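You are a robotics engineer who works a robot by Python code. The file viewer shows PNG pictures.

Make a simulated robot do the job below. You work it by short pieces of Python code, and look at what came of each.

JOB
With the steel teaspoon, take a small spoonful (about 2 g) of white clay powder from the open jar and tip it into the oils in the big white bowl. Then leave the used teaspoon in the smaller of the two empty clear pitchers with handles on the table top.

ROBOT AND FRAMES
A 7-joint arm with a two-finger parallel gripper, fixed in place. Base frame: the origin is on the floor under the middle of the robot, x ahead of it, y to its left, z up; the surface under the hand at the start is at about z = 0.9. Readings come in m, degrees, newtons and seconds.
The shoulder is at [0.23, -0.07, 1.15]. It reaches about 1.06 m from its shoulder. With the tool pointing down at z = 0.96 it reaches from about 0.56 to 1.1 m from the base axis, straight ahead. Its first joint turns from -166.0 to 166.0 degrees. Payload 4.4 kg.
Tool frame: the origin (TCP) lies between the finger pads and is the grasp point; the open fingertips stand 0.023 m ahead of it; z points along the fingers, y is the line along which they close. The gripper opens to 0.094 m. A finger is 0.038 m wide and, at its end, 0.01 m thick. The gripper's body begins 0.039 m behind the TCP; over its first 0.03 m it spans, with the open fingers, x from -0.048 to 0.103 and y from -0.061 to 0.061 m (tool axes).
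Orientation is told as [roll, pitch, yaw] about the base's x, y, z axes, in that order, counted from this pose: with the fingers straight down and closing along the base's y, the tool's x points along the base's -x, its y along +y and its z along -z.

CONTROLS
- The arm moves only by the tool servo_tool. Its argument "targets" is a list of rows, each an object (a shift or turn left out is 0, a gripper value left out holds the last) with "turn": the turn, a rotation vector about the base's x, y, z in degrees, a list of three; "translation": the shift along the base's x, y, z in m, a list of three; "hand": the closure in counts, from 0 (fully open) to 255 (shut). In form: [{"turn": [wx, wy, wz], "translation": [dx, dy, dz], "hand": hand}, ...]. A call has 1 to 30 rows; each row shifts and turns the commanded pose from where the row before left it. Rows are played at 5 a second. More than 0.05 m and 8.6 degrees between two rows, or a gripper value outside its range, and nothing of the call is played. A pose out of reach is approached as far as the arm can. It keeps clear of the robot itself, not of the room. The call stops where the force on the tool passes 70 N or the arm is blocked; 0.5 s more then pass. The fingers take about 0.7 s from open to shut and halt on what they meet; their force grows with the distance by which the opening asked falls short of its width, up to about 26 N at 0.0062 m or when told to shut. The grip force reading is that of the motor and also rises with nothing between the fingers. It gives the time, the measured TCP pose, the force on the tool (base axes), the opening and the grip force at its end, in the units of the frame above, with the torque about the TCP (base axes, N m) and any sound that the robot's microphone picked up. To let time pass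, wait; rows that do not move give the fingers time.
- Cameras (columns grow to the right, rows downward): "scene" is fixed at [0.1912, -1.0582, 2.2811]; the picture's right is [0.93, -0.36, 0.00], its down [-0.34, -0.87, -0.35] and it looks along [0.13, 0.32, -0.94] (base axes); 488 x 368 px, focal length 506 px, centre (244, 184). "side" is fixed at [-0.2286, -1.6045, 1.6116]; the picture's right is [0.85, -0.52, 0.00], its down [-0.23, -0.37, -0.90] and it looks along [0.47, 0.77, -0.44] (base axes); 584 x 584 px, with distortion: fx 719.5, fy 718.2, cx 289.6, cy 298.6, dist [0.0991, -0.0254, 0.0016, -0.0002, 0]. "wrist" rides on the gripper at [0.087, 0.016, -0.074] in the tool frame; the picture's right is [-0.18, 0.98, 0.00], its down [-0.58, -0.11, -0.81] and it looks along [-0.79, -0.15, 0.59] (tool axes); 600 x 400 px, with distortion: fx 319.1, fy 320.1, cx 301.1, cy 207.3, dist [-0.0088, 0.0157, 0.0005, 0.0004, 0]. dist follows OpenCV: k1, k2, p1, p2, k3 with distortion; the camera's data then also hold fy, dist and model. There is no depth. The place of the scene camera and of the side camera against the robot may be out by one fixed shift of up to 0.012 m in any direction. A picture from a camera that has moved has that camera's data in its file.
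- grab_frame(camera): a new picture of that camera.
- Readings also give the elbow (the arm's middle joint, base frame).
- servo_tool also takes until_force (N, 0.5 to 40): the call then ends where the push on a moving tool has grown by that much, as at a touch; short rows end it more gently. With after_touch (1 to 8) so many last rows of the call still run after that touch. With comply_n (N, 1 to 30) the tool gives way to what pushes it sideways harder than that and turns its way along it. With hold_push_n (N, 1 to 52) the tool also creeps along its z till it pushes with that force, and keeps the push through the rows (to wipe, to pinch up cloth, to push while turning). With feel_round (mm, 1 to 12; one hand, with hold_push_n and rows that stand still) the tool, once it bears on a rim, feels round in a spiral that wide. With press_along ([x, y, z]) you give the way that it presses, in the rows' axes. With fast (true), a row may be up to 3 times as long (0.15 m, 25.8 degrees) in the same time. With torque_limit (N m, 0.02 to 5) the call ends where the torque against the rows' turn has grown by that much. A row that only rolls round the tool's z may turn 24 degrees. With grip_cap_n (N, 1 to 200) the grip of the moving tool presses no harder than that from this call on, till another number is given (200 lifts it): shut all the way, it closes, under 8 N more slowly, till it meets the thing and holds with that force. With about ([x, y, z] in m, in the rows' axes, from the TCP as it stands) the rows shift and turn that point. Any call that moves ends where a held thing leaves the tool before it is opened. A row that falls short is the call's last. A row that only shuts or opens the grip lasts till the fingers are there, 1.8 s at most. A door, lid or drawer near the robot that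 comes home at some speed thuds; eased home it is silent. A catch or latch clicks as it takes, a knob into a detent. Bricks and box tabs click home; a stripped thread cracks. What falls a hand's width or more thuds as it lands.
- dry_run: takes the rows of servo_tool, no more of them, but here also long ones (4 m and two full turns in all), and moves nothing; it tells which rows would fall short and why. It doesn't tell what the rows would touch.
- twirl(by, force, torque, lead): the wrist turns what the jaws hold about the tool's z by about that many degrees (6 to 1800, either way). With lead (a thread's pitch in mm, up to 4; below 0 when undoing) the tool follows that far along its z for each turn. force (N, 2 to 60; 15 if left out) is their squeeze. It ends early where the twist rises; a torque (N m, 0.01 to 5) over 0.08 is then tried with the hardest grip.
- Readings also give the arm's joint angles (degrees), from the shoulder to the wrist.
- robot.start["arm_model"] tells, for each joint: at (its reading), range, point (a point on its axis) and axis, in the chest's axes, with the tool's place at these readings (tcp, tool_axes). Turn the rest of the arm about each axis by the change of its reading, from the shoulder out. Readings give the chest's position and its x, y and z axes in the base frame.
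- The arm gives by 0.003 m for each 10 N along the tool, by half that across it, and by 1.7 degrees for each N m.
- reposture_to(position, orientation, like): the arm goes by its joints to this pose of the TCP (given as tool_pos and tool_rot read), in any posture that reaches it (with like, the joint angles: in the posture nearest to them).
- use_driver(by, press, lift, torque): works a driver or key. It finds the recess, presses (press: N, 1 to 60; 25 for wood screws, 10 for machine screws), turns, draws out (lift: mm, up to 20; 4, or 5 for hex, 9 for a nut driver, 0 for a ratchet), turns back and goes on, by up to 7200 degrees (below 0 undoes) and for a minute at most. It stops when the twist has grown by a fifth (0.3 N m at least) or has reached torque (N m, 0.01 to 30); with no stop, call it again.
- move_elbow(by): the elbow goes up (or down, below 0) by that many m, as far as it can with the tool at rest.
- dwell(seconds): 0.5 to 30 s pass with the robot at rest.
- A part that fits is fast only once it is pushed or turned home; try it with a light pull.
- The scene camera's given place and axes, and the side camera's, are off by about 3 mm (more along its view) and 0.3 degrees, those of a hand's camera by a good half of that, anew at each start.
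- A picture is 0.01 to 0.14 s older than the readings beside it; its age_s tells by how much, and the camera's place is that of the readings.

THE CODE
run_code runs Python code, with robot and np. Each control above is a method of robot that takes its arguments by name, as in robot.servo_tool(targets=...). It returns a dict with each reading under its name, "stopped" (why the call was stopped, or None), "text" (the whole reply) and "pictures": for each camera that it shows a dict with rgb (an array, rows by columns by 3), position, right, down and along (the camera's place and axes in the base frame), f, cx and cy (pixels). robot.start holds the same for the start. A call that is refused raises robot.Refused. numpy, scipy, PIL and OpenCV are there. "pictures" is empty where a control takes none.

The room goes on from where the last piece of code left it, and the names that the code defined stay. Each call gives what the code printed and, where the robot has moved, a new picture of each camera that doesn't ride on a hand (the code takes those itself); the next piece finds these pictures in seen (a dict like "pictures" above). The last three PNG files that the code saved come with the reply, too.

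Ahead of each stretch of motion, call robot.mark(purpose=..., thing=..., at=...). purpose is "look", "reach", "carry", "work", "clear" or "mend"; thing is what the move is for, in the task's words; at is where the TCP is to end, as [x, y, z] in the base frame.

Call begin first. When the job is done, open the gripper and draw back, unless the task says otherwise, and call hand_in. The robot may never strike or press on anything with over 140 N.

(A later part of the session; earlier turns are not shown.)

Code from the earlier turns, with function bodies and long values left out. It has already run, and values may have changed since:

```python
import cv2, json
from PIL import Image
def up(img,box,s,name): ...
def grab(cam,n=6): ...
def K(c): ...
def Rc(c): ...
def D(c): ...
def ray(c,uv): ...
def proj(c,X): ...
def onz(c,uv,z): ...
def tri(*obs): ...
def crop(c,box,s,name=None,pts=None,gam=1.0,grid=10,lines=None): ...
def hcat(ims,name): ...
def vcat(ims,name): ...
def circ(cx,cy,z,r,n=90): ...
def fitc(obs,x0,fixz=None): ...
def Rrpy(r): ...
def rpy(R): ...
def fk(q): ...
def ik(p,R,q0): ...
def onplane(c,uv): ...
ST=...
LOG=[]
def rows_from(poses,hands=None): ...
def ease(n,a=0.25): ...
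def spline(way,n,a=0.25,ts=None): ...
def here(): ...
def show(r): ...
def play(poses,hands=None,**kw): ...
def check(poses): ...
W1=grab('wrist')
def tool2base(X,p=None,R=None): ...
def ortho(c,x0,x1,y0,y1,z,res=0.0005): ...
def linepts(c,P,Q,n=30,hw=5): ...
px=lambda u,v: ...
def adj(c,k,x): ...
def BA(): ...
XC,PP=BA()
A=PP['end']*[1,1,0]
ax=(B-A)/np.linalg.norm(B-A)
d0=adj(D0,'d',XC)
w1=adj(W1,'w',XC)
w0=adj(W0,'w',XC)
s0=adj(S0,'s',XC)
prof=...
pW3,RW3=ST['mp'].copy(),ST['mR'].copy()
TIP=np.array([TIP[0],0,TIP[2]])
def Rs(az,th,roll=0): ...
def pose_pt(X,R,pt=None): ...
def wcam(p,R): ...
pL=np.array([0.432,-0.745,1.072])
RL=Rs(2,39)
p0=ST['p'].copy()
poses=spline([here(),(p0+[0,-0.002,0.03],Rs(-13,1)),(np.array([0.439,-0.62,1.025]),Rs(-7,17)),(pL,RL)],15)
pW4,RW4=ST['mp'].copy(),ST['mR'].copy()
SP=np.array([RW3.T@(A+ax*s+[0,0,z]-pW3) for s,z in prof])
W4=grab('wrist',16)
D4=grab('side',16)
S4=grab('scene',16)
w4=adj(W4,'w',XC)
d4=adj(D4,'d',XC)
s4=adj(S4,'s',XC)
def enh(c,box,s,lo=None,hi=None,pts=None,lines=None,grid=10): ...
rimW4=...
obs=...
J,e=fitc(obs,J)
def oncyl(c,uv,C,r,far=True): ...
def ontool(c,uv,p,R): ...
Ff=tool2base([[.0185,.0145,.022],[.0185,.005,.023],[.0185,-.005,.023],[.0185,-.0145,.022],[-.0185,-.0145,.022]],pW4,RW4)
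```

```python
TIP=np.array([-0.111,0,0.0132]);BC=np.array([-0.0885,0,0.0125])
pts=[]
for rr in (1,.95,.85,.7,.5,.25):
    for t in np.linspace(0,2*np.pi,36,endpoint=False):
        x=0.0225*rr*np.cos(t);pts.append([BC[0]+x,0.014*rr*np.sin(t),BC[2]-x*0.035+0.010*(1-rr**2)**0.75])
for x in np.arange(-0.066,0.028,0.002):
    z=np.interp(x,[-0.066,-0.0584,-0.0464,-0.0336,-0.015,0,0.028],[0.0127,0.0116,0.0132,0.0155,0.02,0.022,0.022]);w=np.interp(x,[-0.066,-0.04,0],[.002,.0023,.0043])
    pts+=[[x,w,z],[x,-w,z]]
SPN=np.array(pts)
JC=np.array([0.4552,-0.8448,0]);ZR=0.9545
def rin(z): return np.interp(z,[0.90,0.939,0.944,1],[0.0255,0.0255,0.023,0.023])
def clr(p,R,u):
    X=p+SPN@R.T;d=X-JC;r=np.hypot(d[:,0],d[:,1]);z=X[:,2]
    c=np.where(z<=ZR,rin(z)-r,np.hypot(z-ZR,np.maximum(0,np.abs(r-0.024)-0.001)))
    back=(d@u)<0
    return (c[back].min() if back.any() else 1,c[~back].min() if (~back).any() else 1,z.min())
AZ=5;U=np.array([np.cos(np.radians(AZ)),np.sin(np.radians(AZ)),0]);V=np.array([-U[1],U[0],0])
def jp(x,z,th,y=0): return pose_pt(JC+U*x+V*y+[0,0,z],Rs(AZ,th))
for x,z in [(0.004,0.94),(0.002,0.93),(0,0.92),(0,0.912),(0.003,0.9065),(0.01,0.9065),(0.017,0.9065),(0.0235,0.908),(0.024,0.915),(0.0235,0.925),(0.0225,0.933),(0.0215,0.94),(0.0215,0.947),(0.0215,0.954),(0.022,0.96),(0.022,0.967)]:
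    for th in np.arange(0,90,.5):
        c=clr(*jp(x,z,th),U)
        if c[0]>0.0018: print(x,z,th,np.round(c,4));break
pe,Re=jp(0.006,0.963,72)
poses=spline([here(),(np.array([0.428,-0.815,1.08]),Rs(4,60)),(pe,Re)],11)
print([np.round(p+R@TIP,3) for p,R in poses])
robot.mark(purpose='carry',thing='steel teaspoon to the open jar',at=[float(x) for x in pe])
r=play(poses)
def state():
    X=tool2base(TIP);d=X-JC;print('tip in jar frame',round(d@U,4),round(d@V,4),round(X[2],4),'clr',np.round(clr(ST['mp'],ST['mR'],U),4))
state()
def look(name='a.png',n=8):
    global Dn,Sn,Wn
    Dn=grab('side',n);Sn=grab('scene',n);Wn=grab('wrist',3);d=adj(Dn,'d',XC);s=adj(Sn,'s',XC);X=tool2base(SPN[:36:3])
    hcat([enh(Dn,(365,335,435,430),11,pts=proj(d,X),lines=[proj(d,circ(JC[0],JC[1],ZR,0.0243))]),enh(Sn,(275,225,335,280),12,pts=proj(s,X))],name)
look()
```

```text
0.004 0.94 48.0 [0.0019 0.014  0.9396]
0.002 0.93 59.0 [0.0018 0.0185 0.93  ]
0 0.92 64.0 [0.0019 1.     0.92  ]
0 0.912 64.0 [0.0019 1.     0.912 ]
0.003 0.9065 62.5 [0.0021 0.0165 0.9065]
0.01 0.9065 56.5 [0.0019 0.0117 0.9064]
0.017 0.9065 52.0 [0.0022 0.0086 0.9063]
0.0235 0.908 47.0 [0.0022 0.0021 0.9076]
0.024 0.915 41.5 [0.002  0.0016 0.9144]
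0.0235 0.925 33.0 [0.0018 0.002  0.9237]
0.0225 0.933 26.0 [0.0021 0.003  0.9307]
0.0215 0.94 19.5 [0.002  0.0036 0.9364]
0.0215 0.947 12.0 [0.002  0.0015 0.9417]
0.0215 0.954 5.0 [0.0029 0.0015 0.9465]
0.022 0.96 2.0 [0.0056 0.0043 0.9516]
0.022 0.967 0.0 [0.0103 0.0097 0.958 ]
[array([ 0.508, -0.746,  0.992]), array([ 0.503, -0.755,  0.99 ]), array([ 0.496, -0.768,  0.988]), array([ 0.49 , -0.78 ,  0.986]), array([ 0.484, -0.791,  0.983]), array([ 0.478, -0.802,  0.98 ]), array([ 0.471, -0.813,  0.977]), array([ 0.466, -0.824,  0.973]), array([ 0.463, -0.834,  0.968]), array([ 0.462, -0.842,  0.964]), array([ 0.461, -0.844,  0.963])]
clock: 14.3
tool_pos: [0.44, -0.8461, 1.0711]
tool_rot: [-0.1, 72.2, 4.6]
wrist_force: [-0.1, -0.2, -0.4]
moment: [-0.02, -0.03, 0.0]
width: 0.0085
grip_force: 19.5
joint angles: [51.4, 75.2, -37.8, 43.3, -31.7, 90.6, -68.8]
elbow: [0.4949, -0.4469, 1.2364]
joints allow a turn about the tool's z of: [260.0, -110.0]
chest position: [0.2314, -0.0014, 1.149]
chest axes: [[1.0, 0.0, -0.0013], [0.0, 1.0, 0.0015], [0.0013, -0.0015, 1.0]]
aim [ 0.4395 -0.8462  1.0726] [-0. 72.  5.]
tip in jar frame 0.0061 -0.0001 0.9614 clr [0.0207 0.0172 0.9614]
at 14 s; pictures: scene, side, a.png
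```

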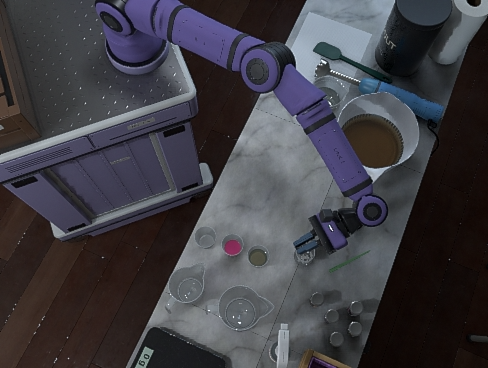

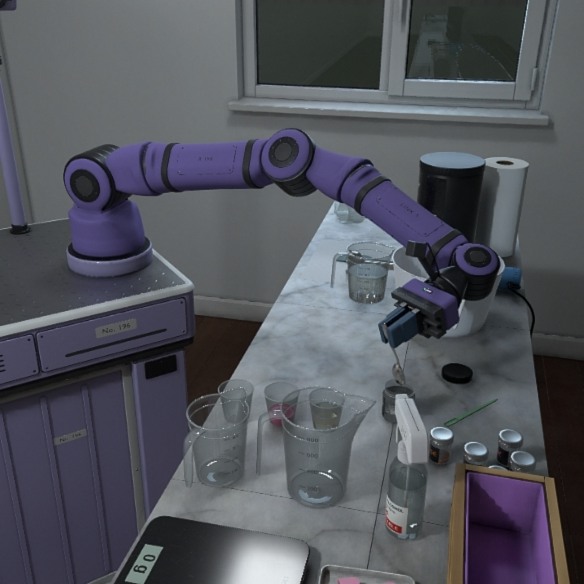

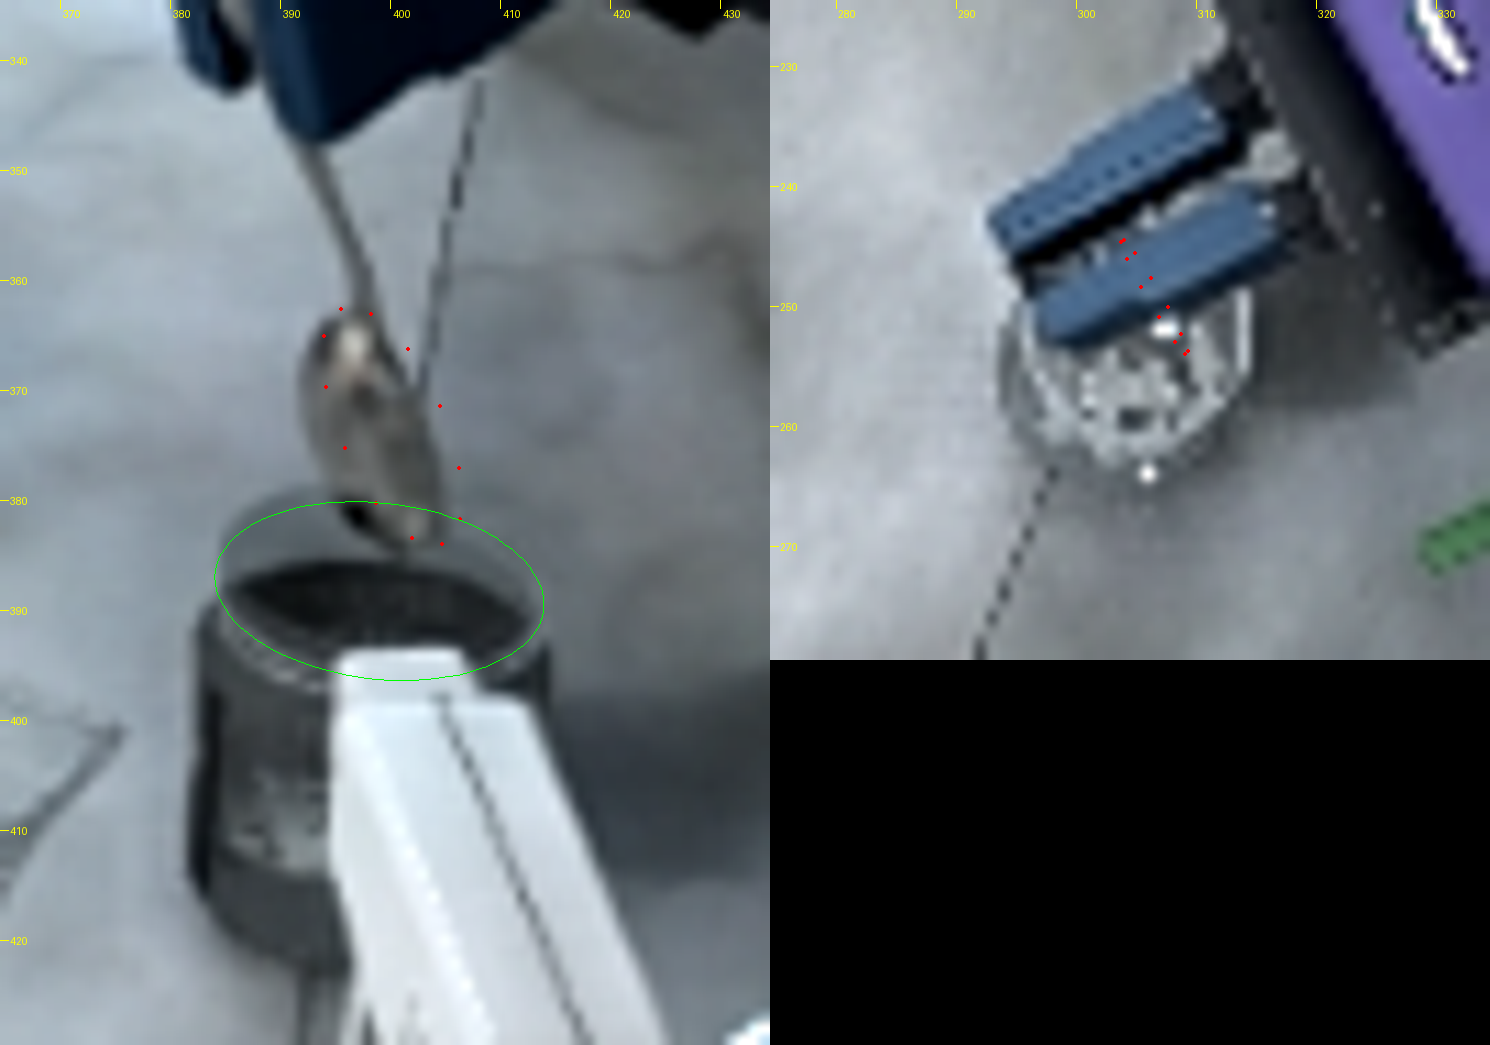

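```python
D5=grab('side',20);S5=grab('scene',20);W5=grab('wrist',6);pW5,RW5=ST['mp'].copy(),ST['mR'].copy()
d5=adj(D5,'d',XC);s5=adj(S5,'s',XC)
def sharp(c,s=2.0,k=1.0):
    a=c['rgb'].astype(np.float32);b=cv2.GaussianBlur(a,(0,0),s);c=dict(c);c['rgb']=np.clip(128+(a-b)*5*k,0,255).astype(np.uint8);return c
def g3(c):
    c=dict(c);c['rgb']=np.repeat(c['rgb'].mean(2,keepdims=True),3,2).astype(np.uint8);return c
crop(g3(sharp(W4)),(155,155,235,235),14,'a.png')
hcat([crop(g3(sharp(D4,k=1.5)),(378,372,420,428),17),crop(g3(sharp(W1)),(0,225,40,275),18)],'b.png')
FB=np.array([[sx*.0185,sy*yy,zz] for sx in (1,-1) for sy in (1,-1) for yy,zz in ((.005,.023),(.0145,.022))])
hcat([enh(D5,(372,300,432,392),11,pts=np.r_[proj(d5,tool2base(FB)),proj(d5,tool2base(SPN[216::4]))]),enh(S5,(285,225,325,270),16,pts=proj(s5,tool2base(FB)))],'c.png')
```

```text
at 14 s; pictures: a.png, b.png, c.png
```

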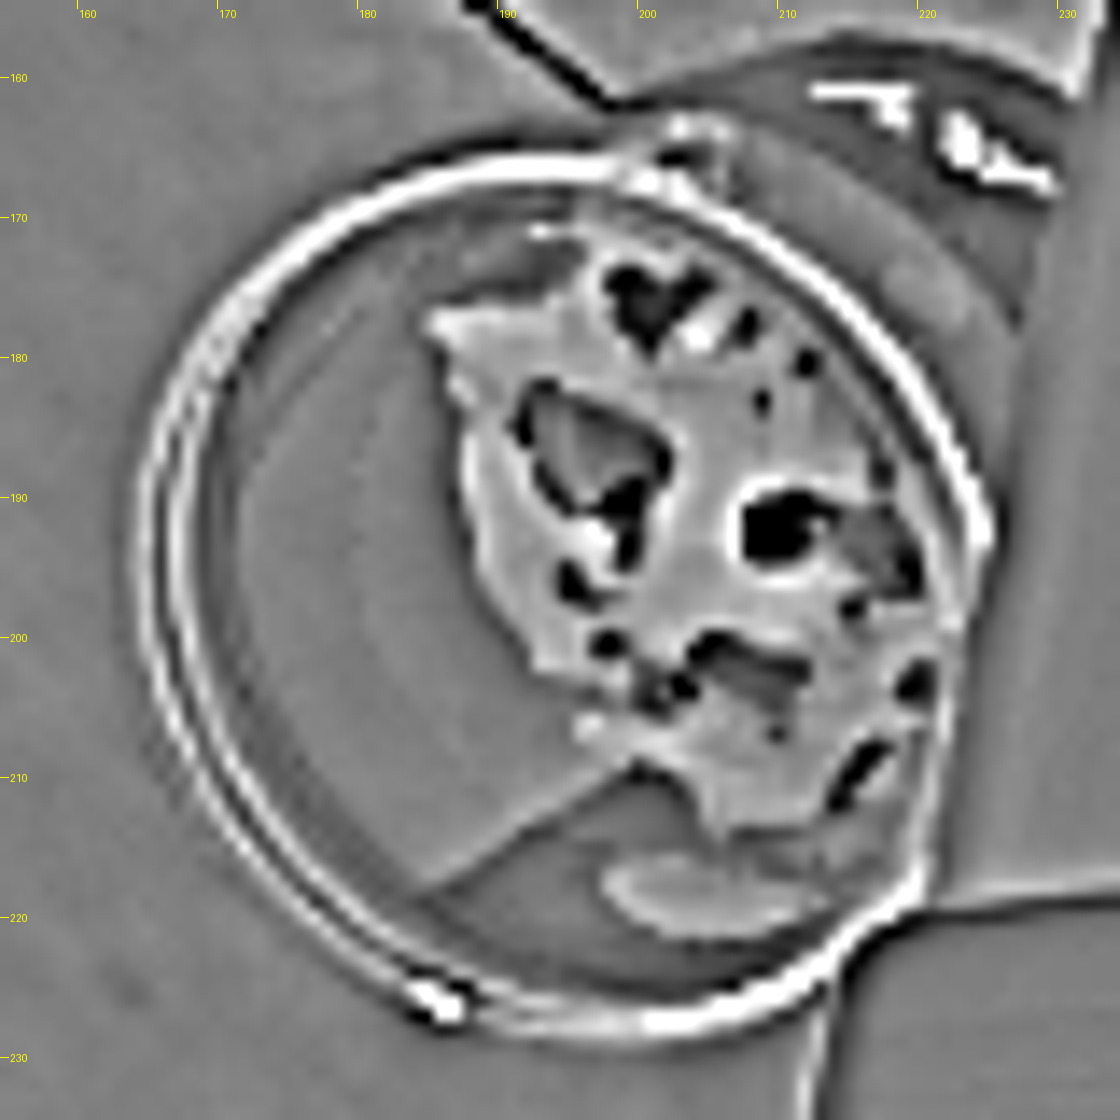

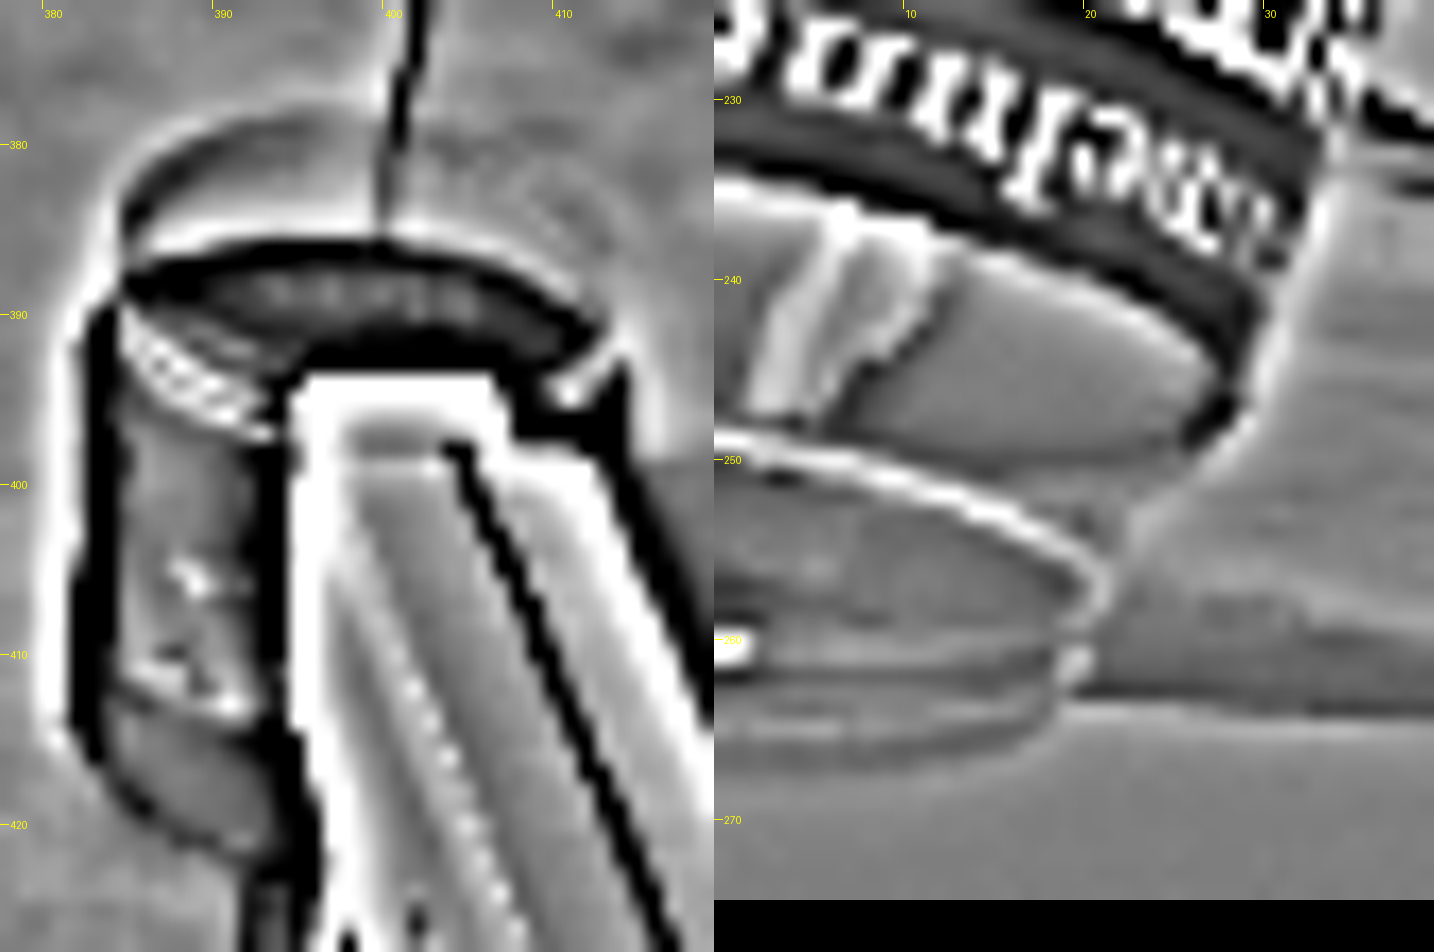

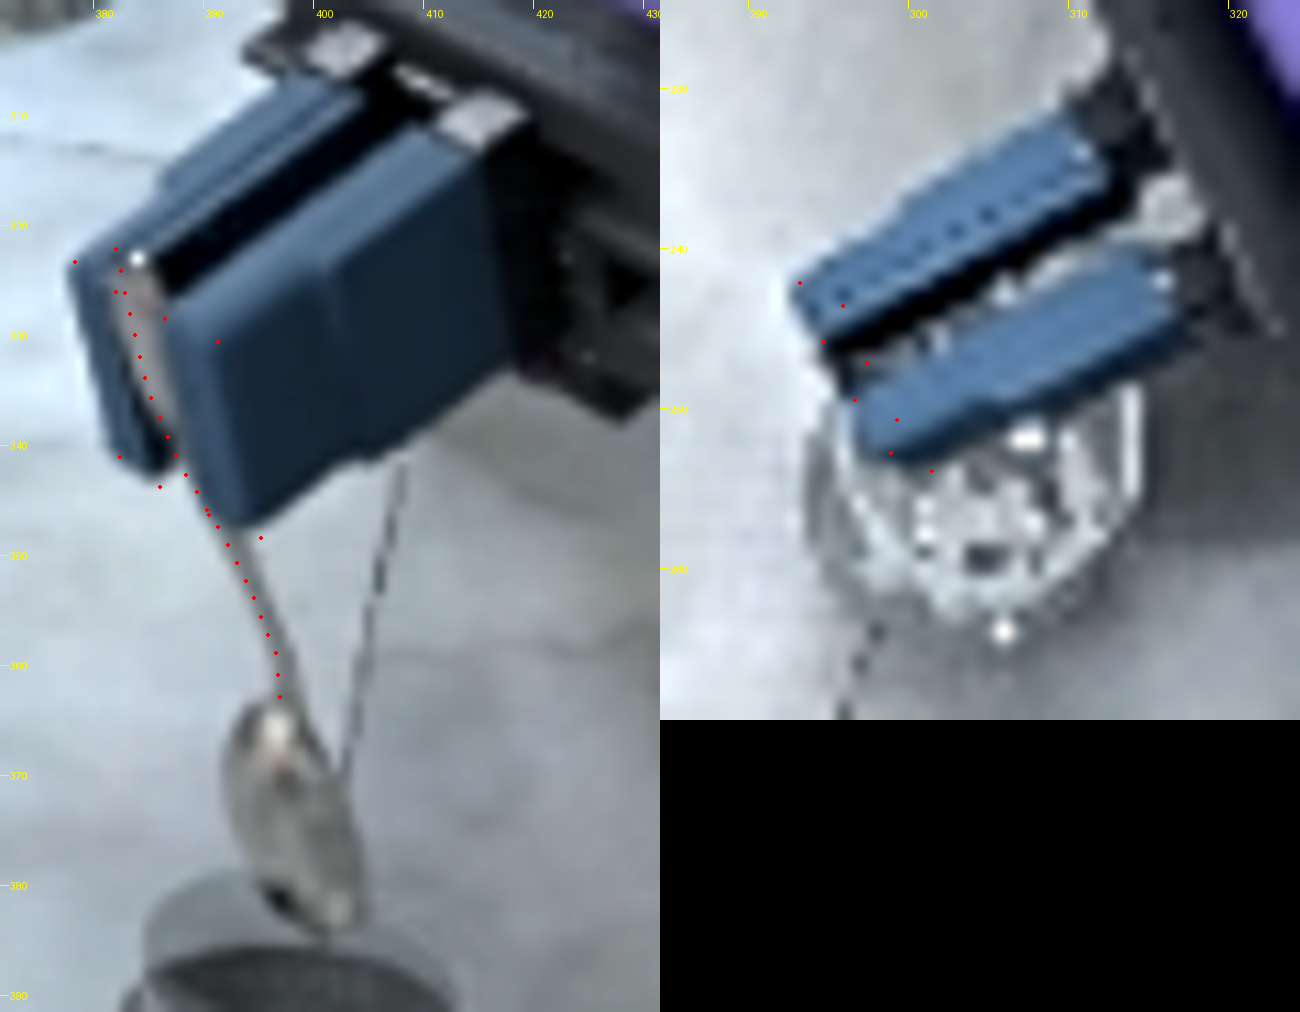

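```python
JC=np.array([0.4557,-0.8451,0]);ZR=0.9585
def rin(z): return np.interp(z,[0.90,0.940,0.946,1],[0.0255,0.0255,0.022,0.022])
def clr(p,R,u):
    X=p+SPN@R.T;d=X-JC;r=np.hypot(d[:,0],d[:,1]);z=X[:,2]
    c=np.where(z<=ZR,rin(z)-r,np.hypot(z-ZR,np.maximum(0,np.abs(r-0.0228)-0.0008)))
    back=(d@u)<0
    return (c[back].min() if back.any() else 1,c[~back].min() if (~back).any() else 1,z.min())
zs=[0.958,0.953,0.948,0.943,0.938,0.933,0.928,0.923,0.919,0.916,0.9135,0.9115,0.9095,0.908,0.9065]
xs=np.interp(zs,[0.9065,0.916,0.925,0.945,0.963],[0.000,-0.002,-0.001,0.004,0.006])
ths=np.interp(zs,[0.9065,0.92,0.963],[72,74,72])
poses=[jp(x,z,th) for x,z,th in zip(xs,zs,ths)]
for (p,R),z in zip(poses,zs):print(z,np.round(clr(p,R,U),4))
robot.mark(purpose='work',thing='scoop white clay powder from the open jar with the teaspoon',at=[float(x) for x in poses[-1][0]])
r=play(poses,until_force=3.0)
state();look()
```

```text
0.958 [0.0152 0.013  0.958 ]
0.953 [0.0118 0.0111 0.953 ]
0.948 [0.0101 0.0096 0.948 ]
0.943 [0.0085 0.0099 0.943 ]
0.938 [0.0076 0.0114 0.938 ]
0.933 [0.0067 0.0185 0.933 ]
0.928 [0.0055 1.     0.928 ]
0.923 [0.0047 1.     0.923 ]
0.919 [0.0043 1.     0.919 ]
0.916 [0.0037 1.     0.916 ]
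0.9135 [0.0046 1.     0.9135]
0.9115 [0.005  1.     0.9115]
0.9095 [0.006  1.     0.9095]
0.908 [0.0064 1.     0.908 ]
0.9065 [0.0058 1.     0.9065]
clock: 17.7
tool_pos: [0.434, -0.8467, 1.0161]
tool_rot: [0.0, 72.2, 4.6]
wrist_force: [-0.3, 0.5, 0.3]
moment: [-0.01, 0.0, 0.0]
width: 0.0085
grip_force: 19.2
joint angles: [52.2, 79.2, -36.9, 42.5, -31.0, 89.2, -65.9]
elbow: [0.4963, -0.4521, 1.2031]
joints allow a turn about the tool's z of: [260.0, -110.0]
chest position: [0.2314, -0.0015, 1.149]
chest axes: [[1.0, 0.0, -0.0013], [0.0, 1.0, 0.0015], [0.0013, -0.0015, 1.0]]
aim [ 0.434  -0.847   1.0161] [ 0. 72.  5.]
tip in jar frame -0.0004 0.0001 0.9064 clr [0.0056 1.     0.9064]
at 20 s; pictures: scene, side, a.png
```

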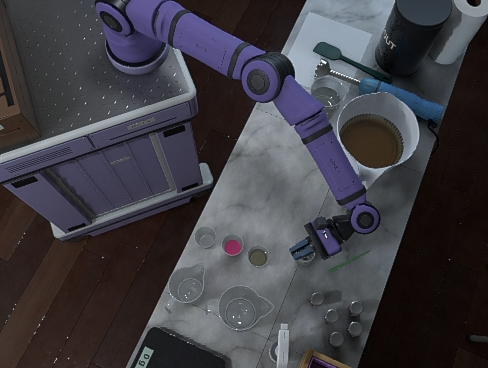

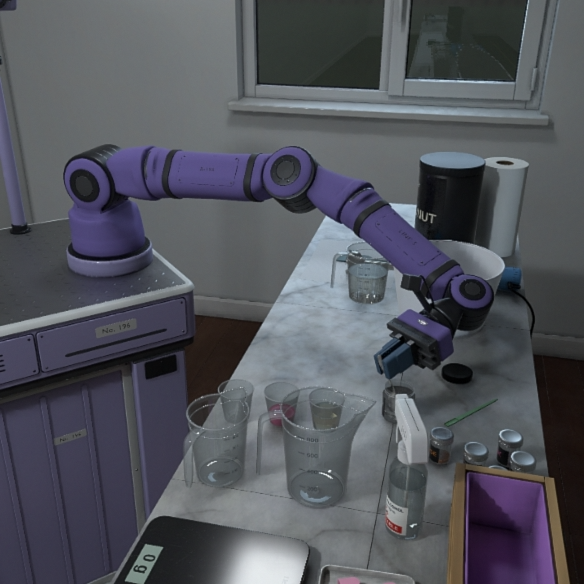

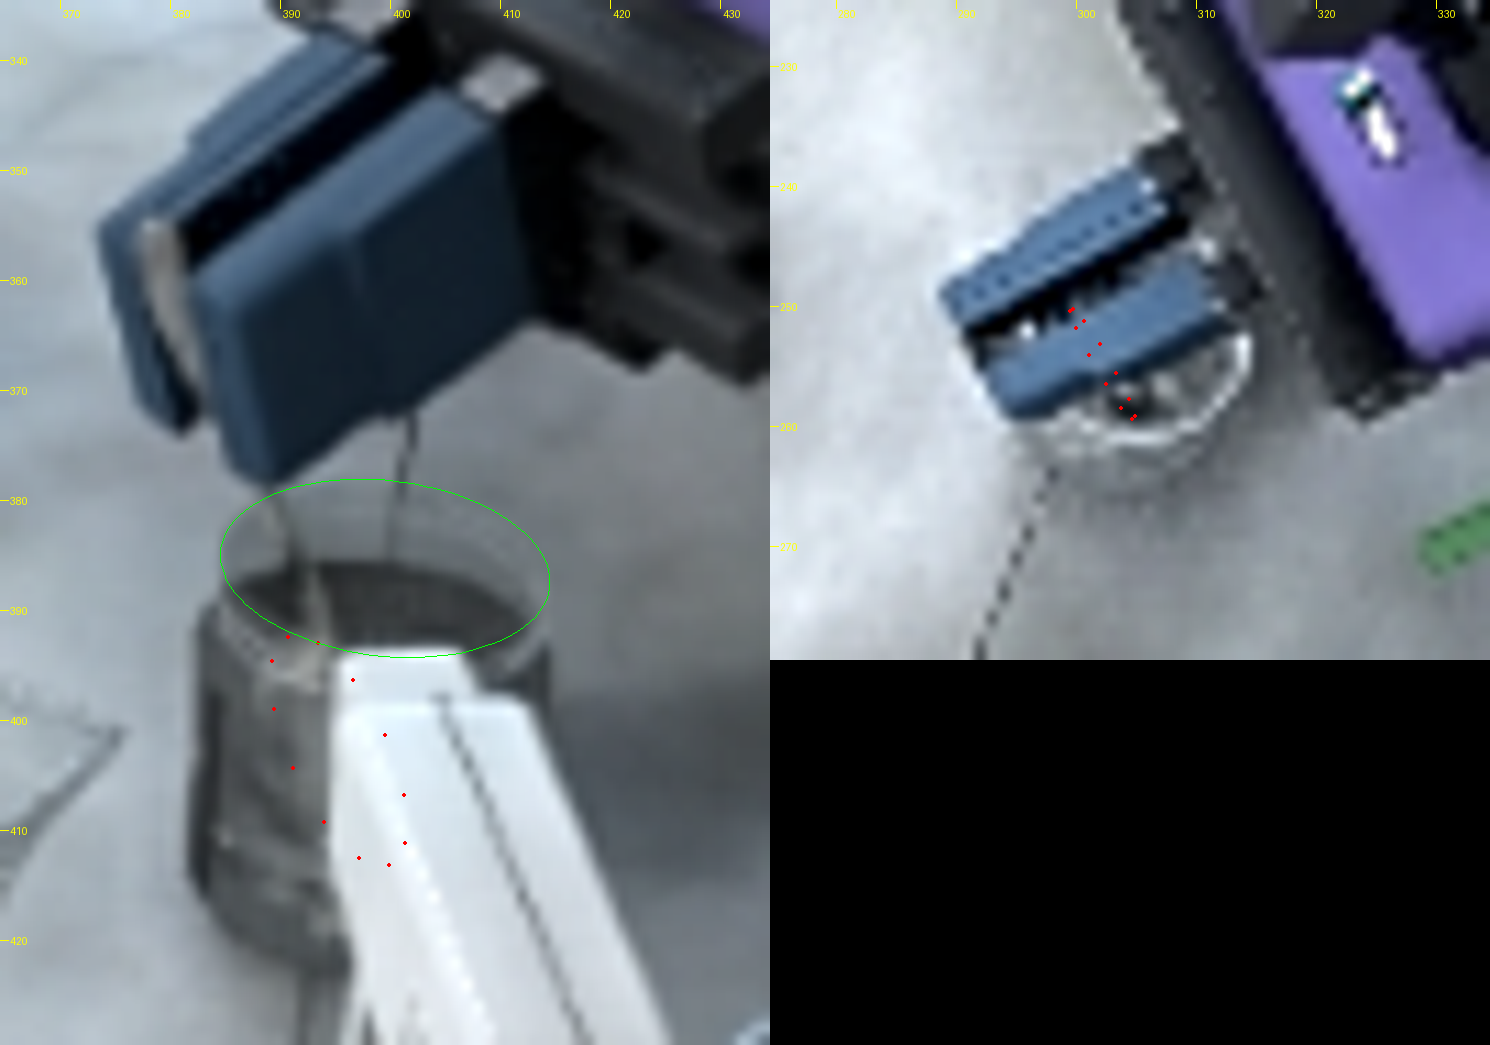

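```python
def thmin(x,z,c0=0.0018):
    for th in np.arange(-3,90,.25):
        if clr(*jp(x,z,th),U)[0]>c0: return th
xs=[0.001,0.003,0.0055,0.008,0.0105,0.013,0.0155,0.018,0.020,0.022,0.0235]
zs=[0.9058,0.9053,0.905,0.905,0.905,0.905,0.905,0.905,0.9052,0.9056,0.9062]
ths=[max(thmin(x,z,0.002),t) for x,z,t in zip(xs,zs,[69.5,66,62,0,0,0,0,0,0,0,0])];print(ths)
poses=[jp(x,z,th) for x,z,th in zip(xs,zs,ths)]
for (p,R),z in zip(poses,zs):print(z,np.round(clr(p,R,U),4))
robot.mark(purpose='work',thing='scoop white clay powder from the open jar with the teaspoon',at=[float(x) for x in poses[-1][0]])
r=play(poses,until_force=3.0)
state();look()
```

```text
[69.5, np.float64(66.25), np.float64(64.25), np.float64(62.25), np.float64(60.5), np.float64(58.5), np.float64(57.0), np.float64(55.5), np.float64(54.0), np.float64(52.75), np.float64(51.5)]
0.9058 [0.004  0.0207 0.9058]
0.9053 [0.0021 0.0164 0.9053]
0.905 [0.0021 0.0133 0.905 ]
0.905 [0.002  0.0123 0.905 ]
0.905 [0.0021 0.0115 0.905 ]
0.905 [0.0021 0.0112 0.905 ]
0.905 [0.0021 0.0099 0.905 ]
0.905 [0.0022 0.0076 0.9049]
0.9052 [0.0022 0.0056 0.9051]
0.9056 [0.0021 0.0036 0.9054]
0.9062 [0.0022 0.0021 0.906 ]
clock: 21.9
tool_pos: [0.4234, -0.8499, 1.0077]
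tool_rot: [-0.1, 60.4, 4.6]
wrist_force: [-0.6, -0.5, -0.1]
moment: [0.0, -0.02, 0.01]
width: 0.0001
grip_force: 11.5
joint angles: [54.2, 74.9, -32.4, 46.7, -26.0, 82.7, -65.8]
elbow: [0.4797, -0.4548, 1.2347]
joints allow a turn about the tool's z of: [260.0, -110.0]
chest position: [0.2313, -0.0015, 1.149]
chest axes: [[1.0, -0.0001, -0.0012], [0.0001, 1.0, 0.0016], [0.0012, -0.0016, 1.0]]
stopped in row 7: the held thing left the tool; the commanded pose is now the measured one
aim [ 0.4206 -0.8482  1.0013] [ 0.  51.5  5. ]
tip in jar frame 0.0108 -0.0023 0.9047 clr [0.0017 0.0093 0.9046]
at 22 s; pictures: scene, side, a.png
```

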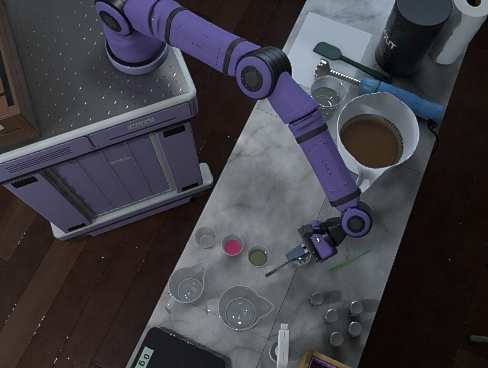

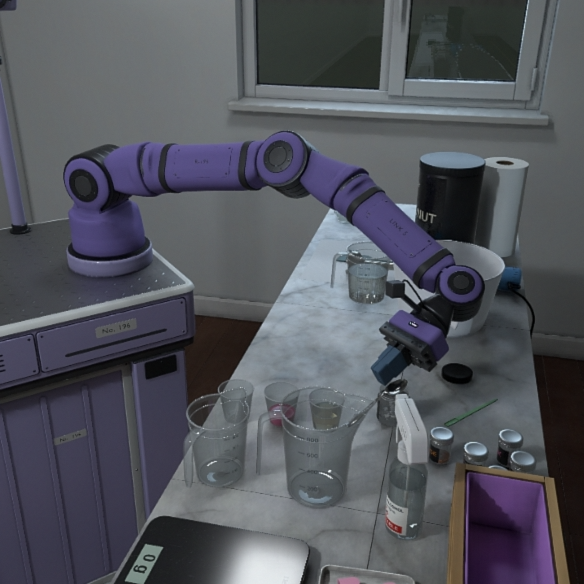

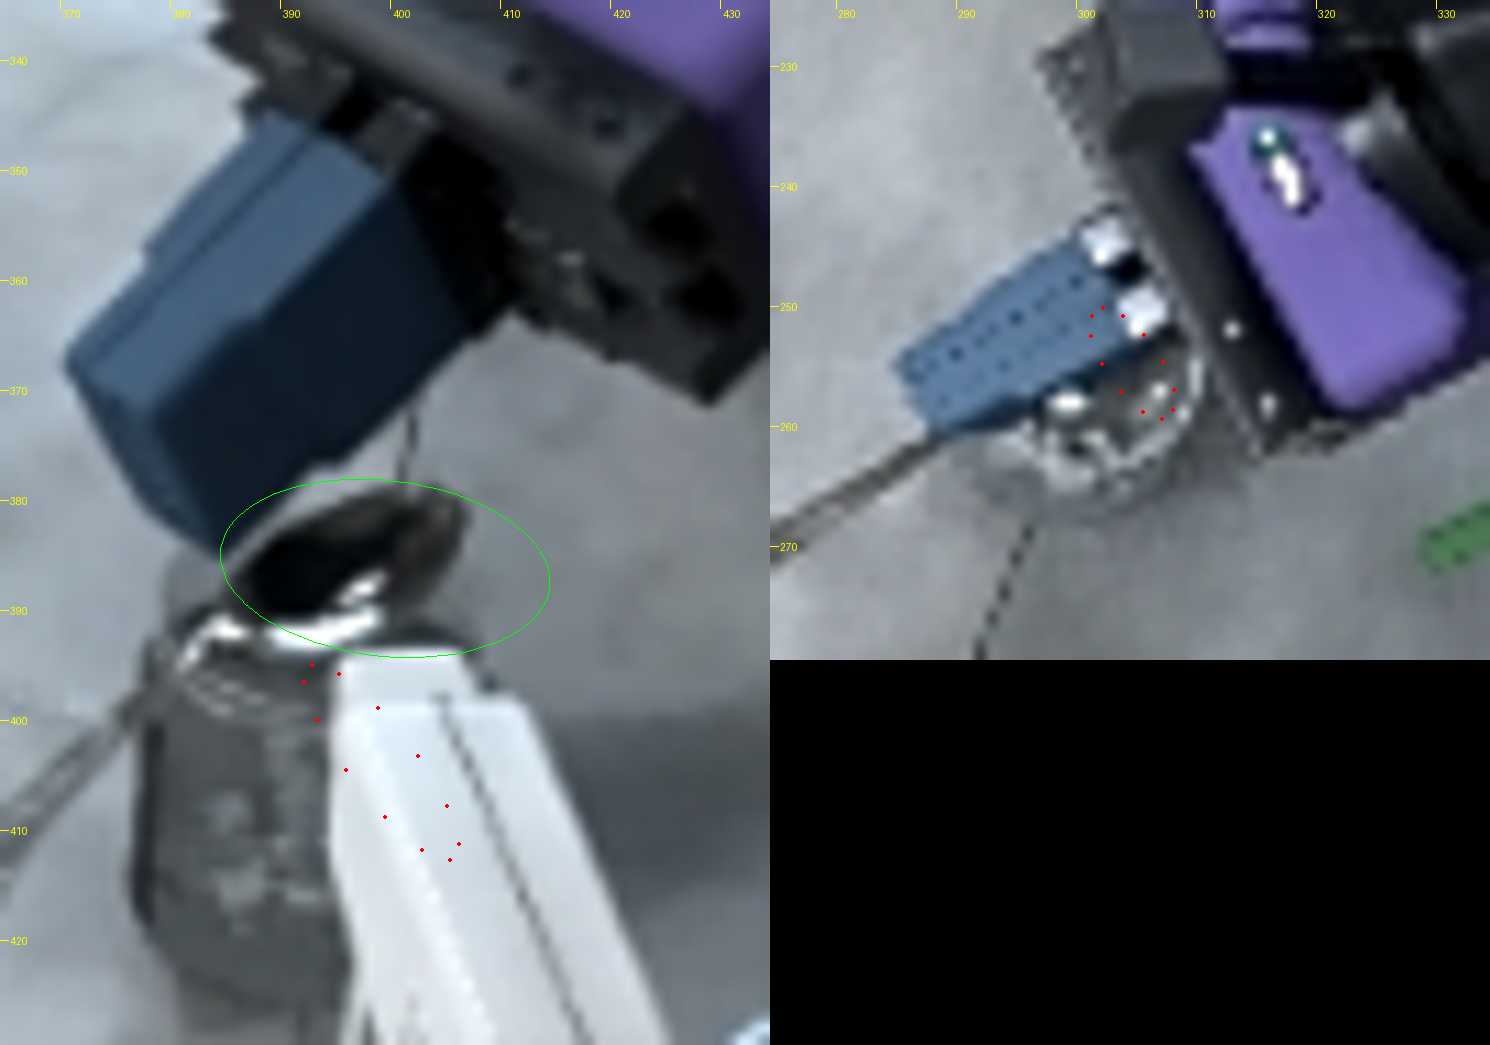

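```python
D6=grab('side',12);S6=grab('scene',12);W6=grab('wrist',8);pW6,RW6=ST['mp'].copy(),ST['mR'].copy()
d6=adj(D6,'d',XC);s6=adj(S6,'s',XC);w6=adj(W6,'w',XC)
enh(D6,(300,350,440,460),9).save('a.png')
enh(S6,(240,220,340,300),12).save('b.png')
crop(W6,(0,0,600,300),3,'c.png',gam=.7,grid=50)
```

```text
at 22 s; pictures: a.png, b.png, c.png
```

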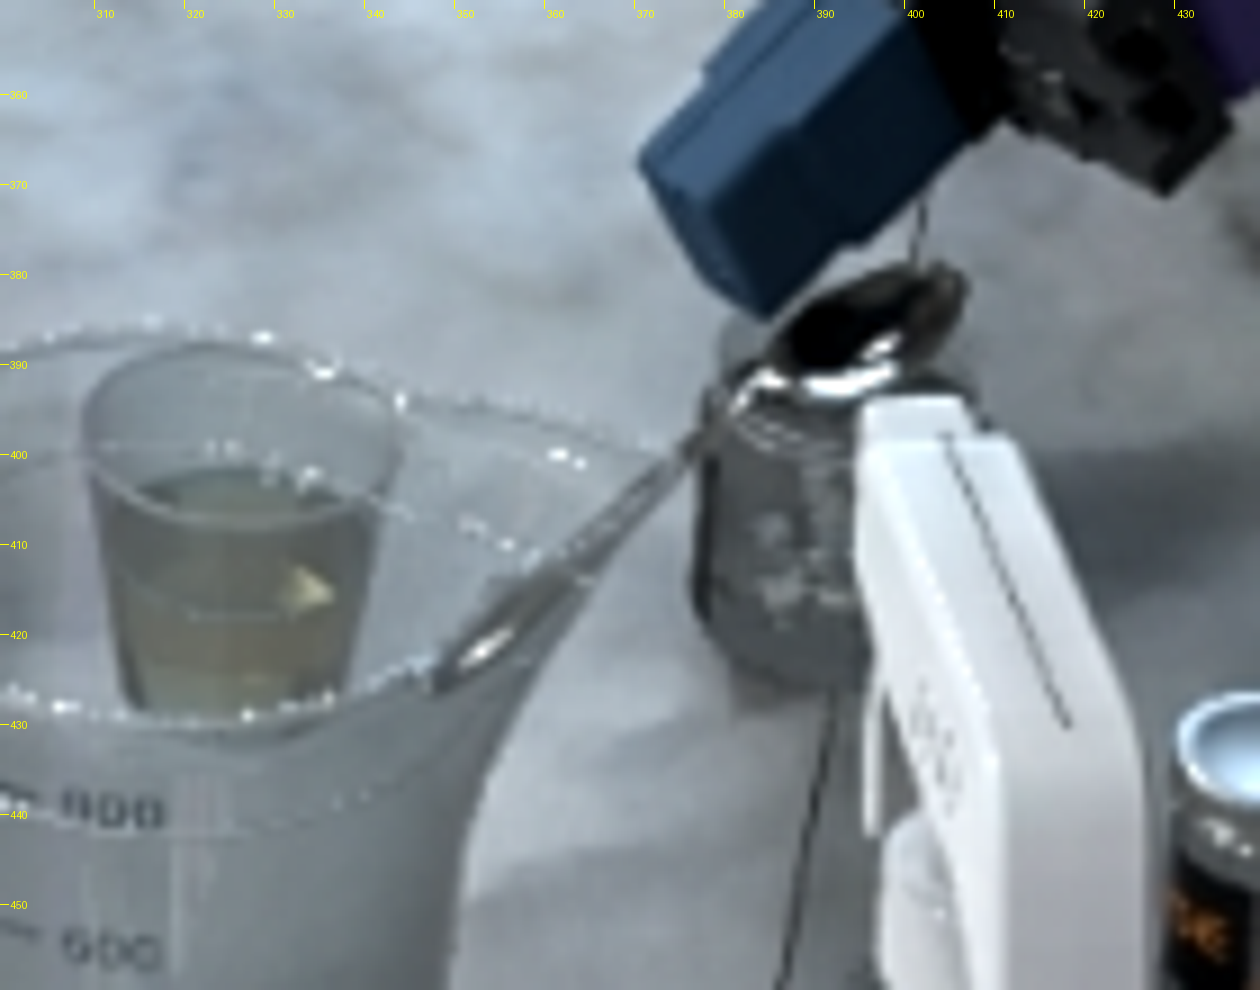

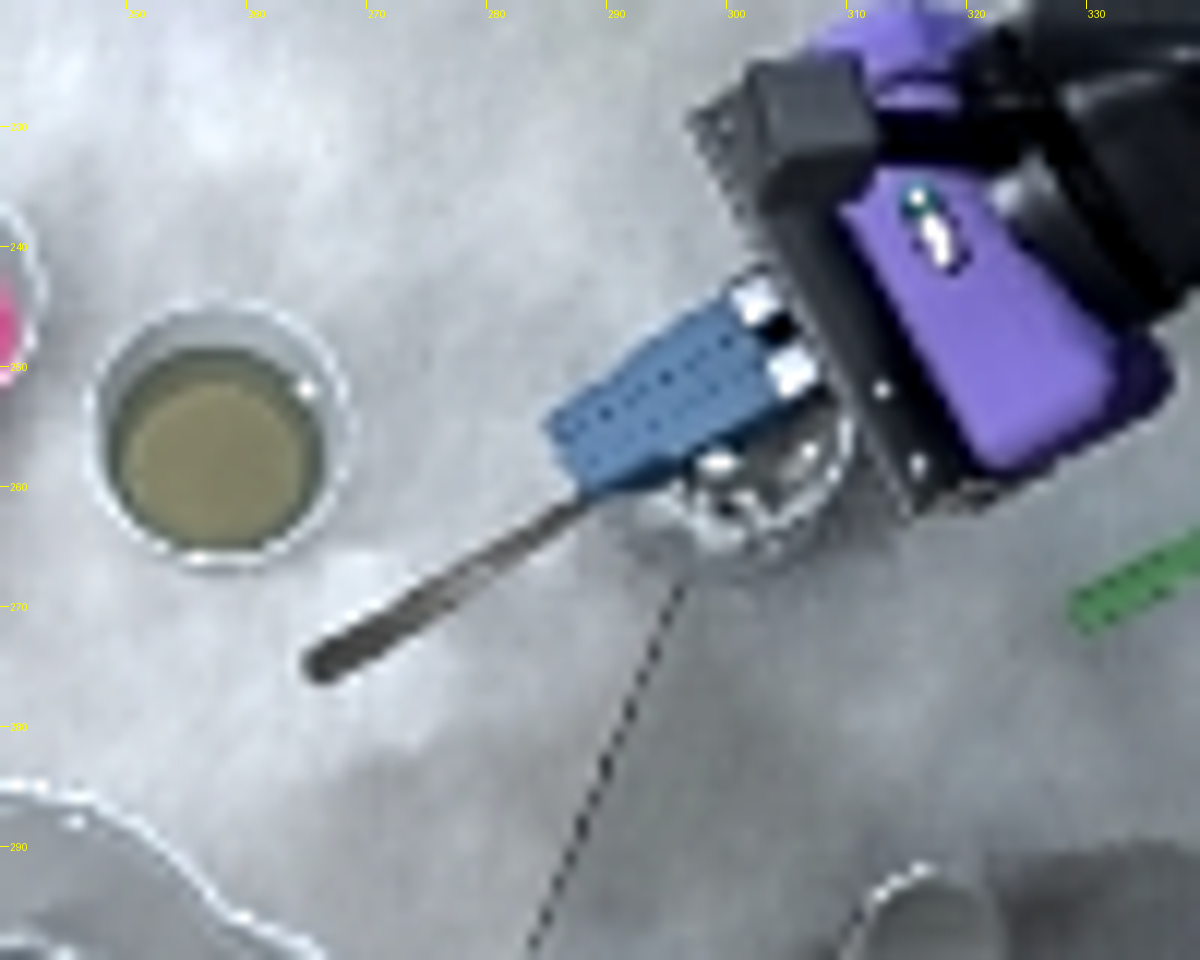

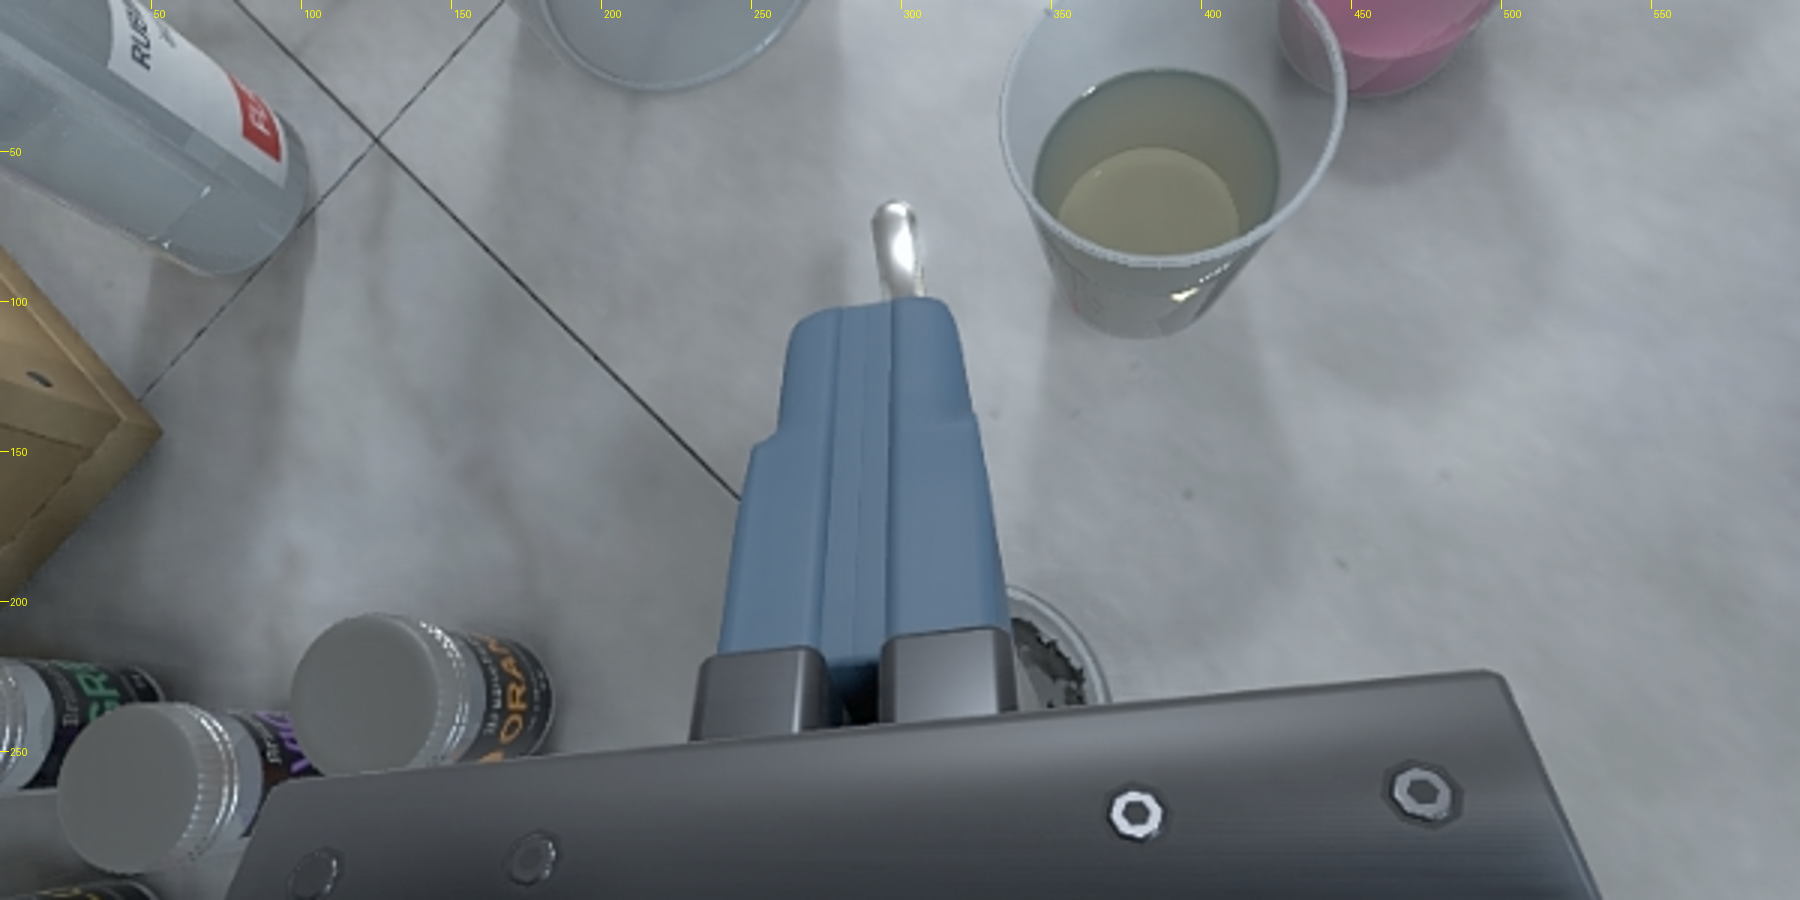

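```python
print('end',tri((s6,(265.2,275.5)),(d6,(347,426)),(w6,(297.5,66.5))))
print('tip',tri((s6,(309,253)),(d6,(406,379.5))))
E6=tri((s6,(265.2,275.5)),(d6,(347,426)),(w6,(297.5,66.5)))[0]
print('jar',fitc([(s6,[(310.3,254.5),(308.5,260),(303.5,263.6),(297,262)]),(w6,[(337,196.5),(350,201.5),(360,212),(367,227)]),(d6,[(380.5,396),(385,398.6),(390,399.6)])],[0.445,-0.847,0.954,0.0243],fixz=0.954))
print(LOG[-1]['text'])
for i in range(3):
    g=robot.grab_frame(camera='wrist');print(g['text'],np.abs(g['pictures']['wrist']['rgb'][55:100,280:320].astype(float)-W6['rgb'][55:100,280:320]).mean())
```

```text
end (array([ 0.3359, -0.8627,  0.9343]), [0.0019, 0.0019, 0.0002])
tip (array([ 0.4589, -0.8553,  0.9757]), [0.0004, 0.0004])
jar (array([ 0.4413, -0.8482,  0.954 ,  0.0243]), np.float64(0.0012))
clock: 21.9
tool_pos: [0.4234, -0.8499, 1.0077]
tool_rot: [-0.1, 60.4, 4.6]
wrist_force: [-0.6, -0.5, -0.1]
moment: [0.0, -0.02, 0.01]
width: 0.0001
grip_force: 11.5
joint angles: [54.2, 74.9, -32.4, 46.7, -26.0, 82.7, -65.8]
elbow: [0.4797, -0.4548, 1.2347]
joints allow a turn about the tool's z of: [260.0, -110.0]
chest position: [0.2313, -0.0015, 1.149]
chest axes: [[1.0, -0.0001, -0.0012], [0.0001, 1.0, 0.0016], [0.0012, -0.0016, 1.0]]
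stopped in row 7: the held thing left the tool; the commanded pose is now the measured one
taken 0.8742592592592593
taken 0.677037037037037
taken 1.9453703703703704
at 22 s; pictures: none, as the robot has not moved
```

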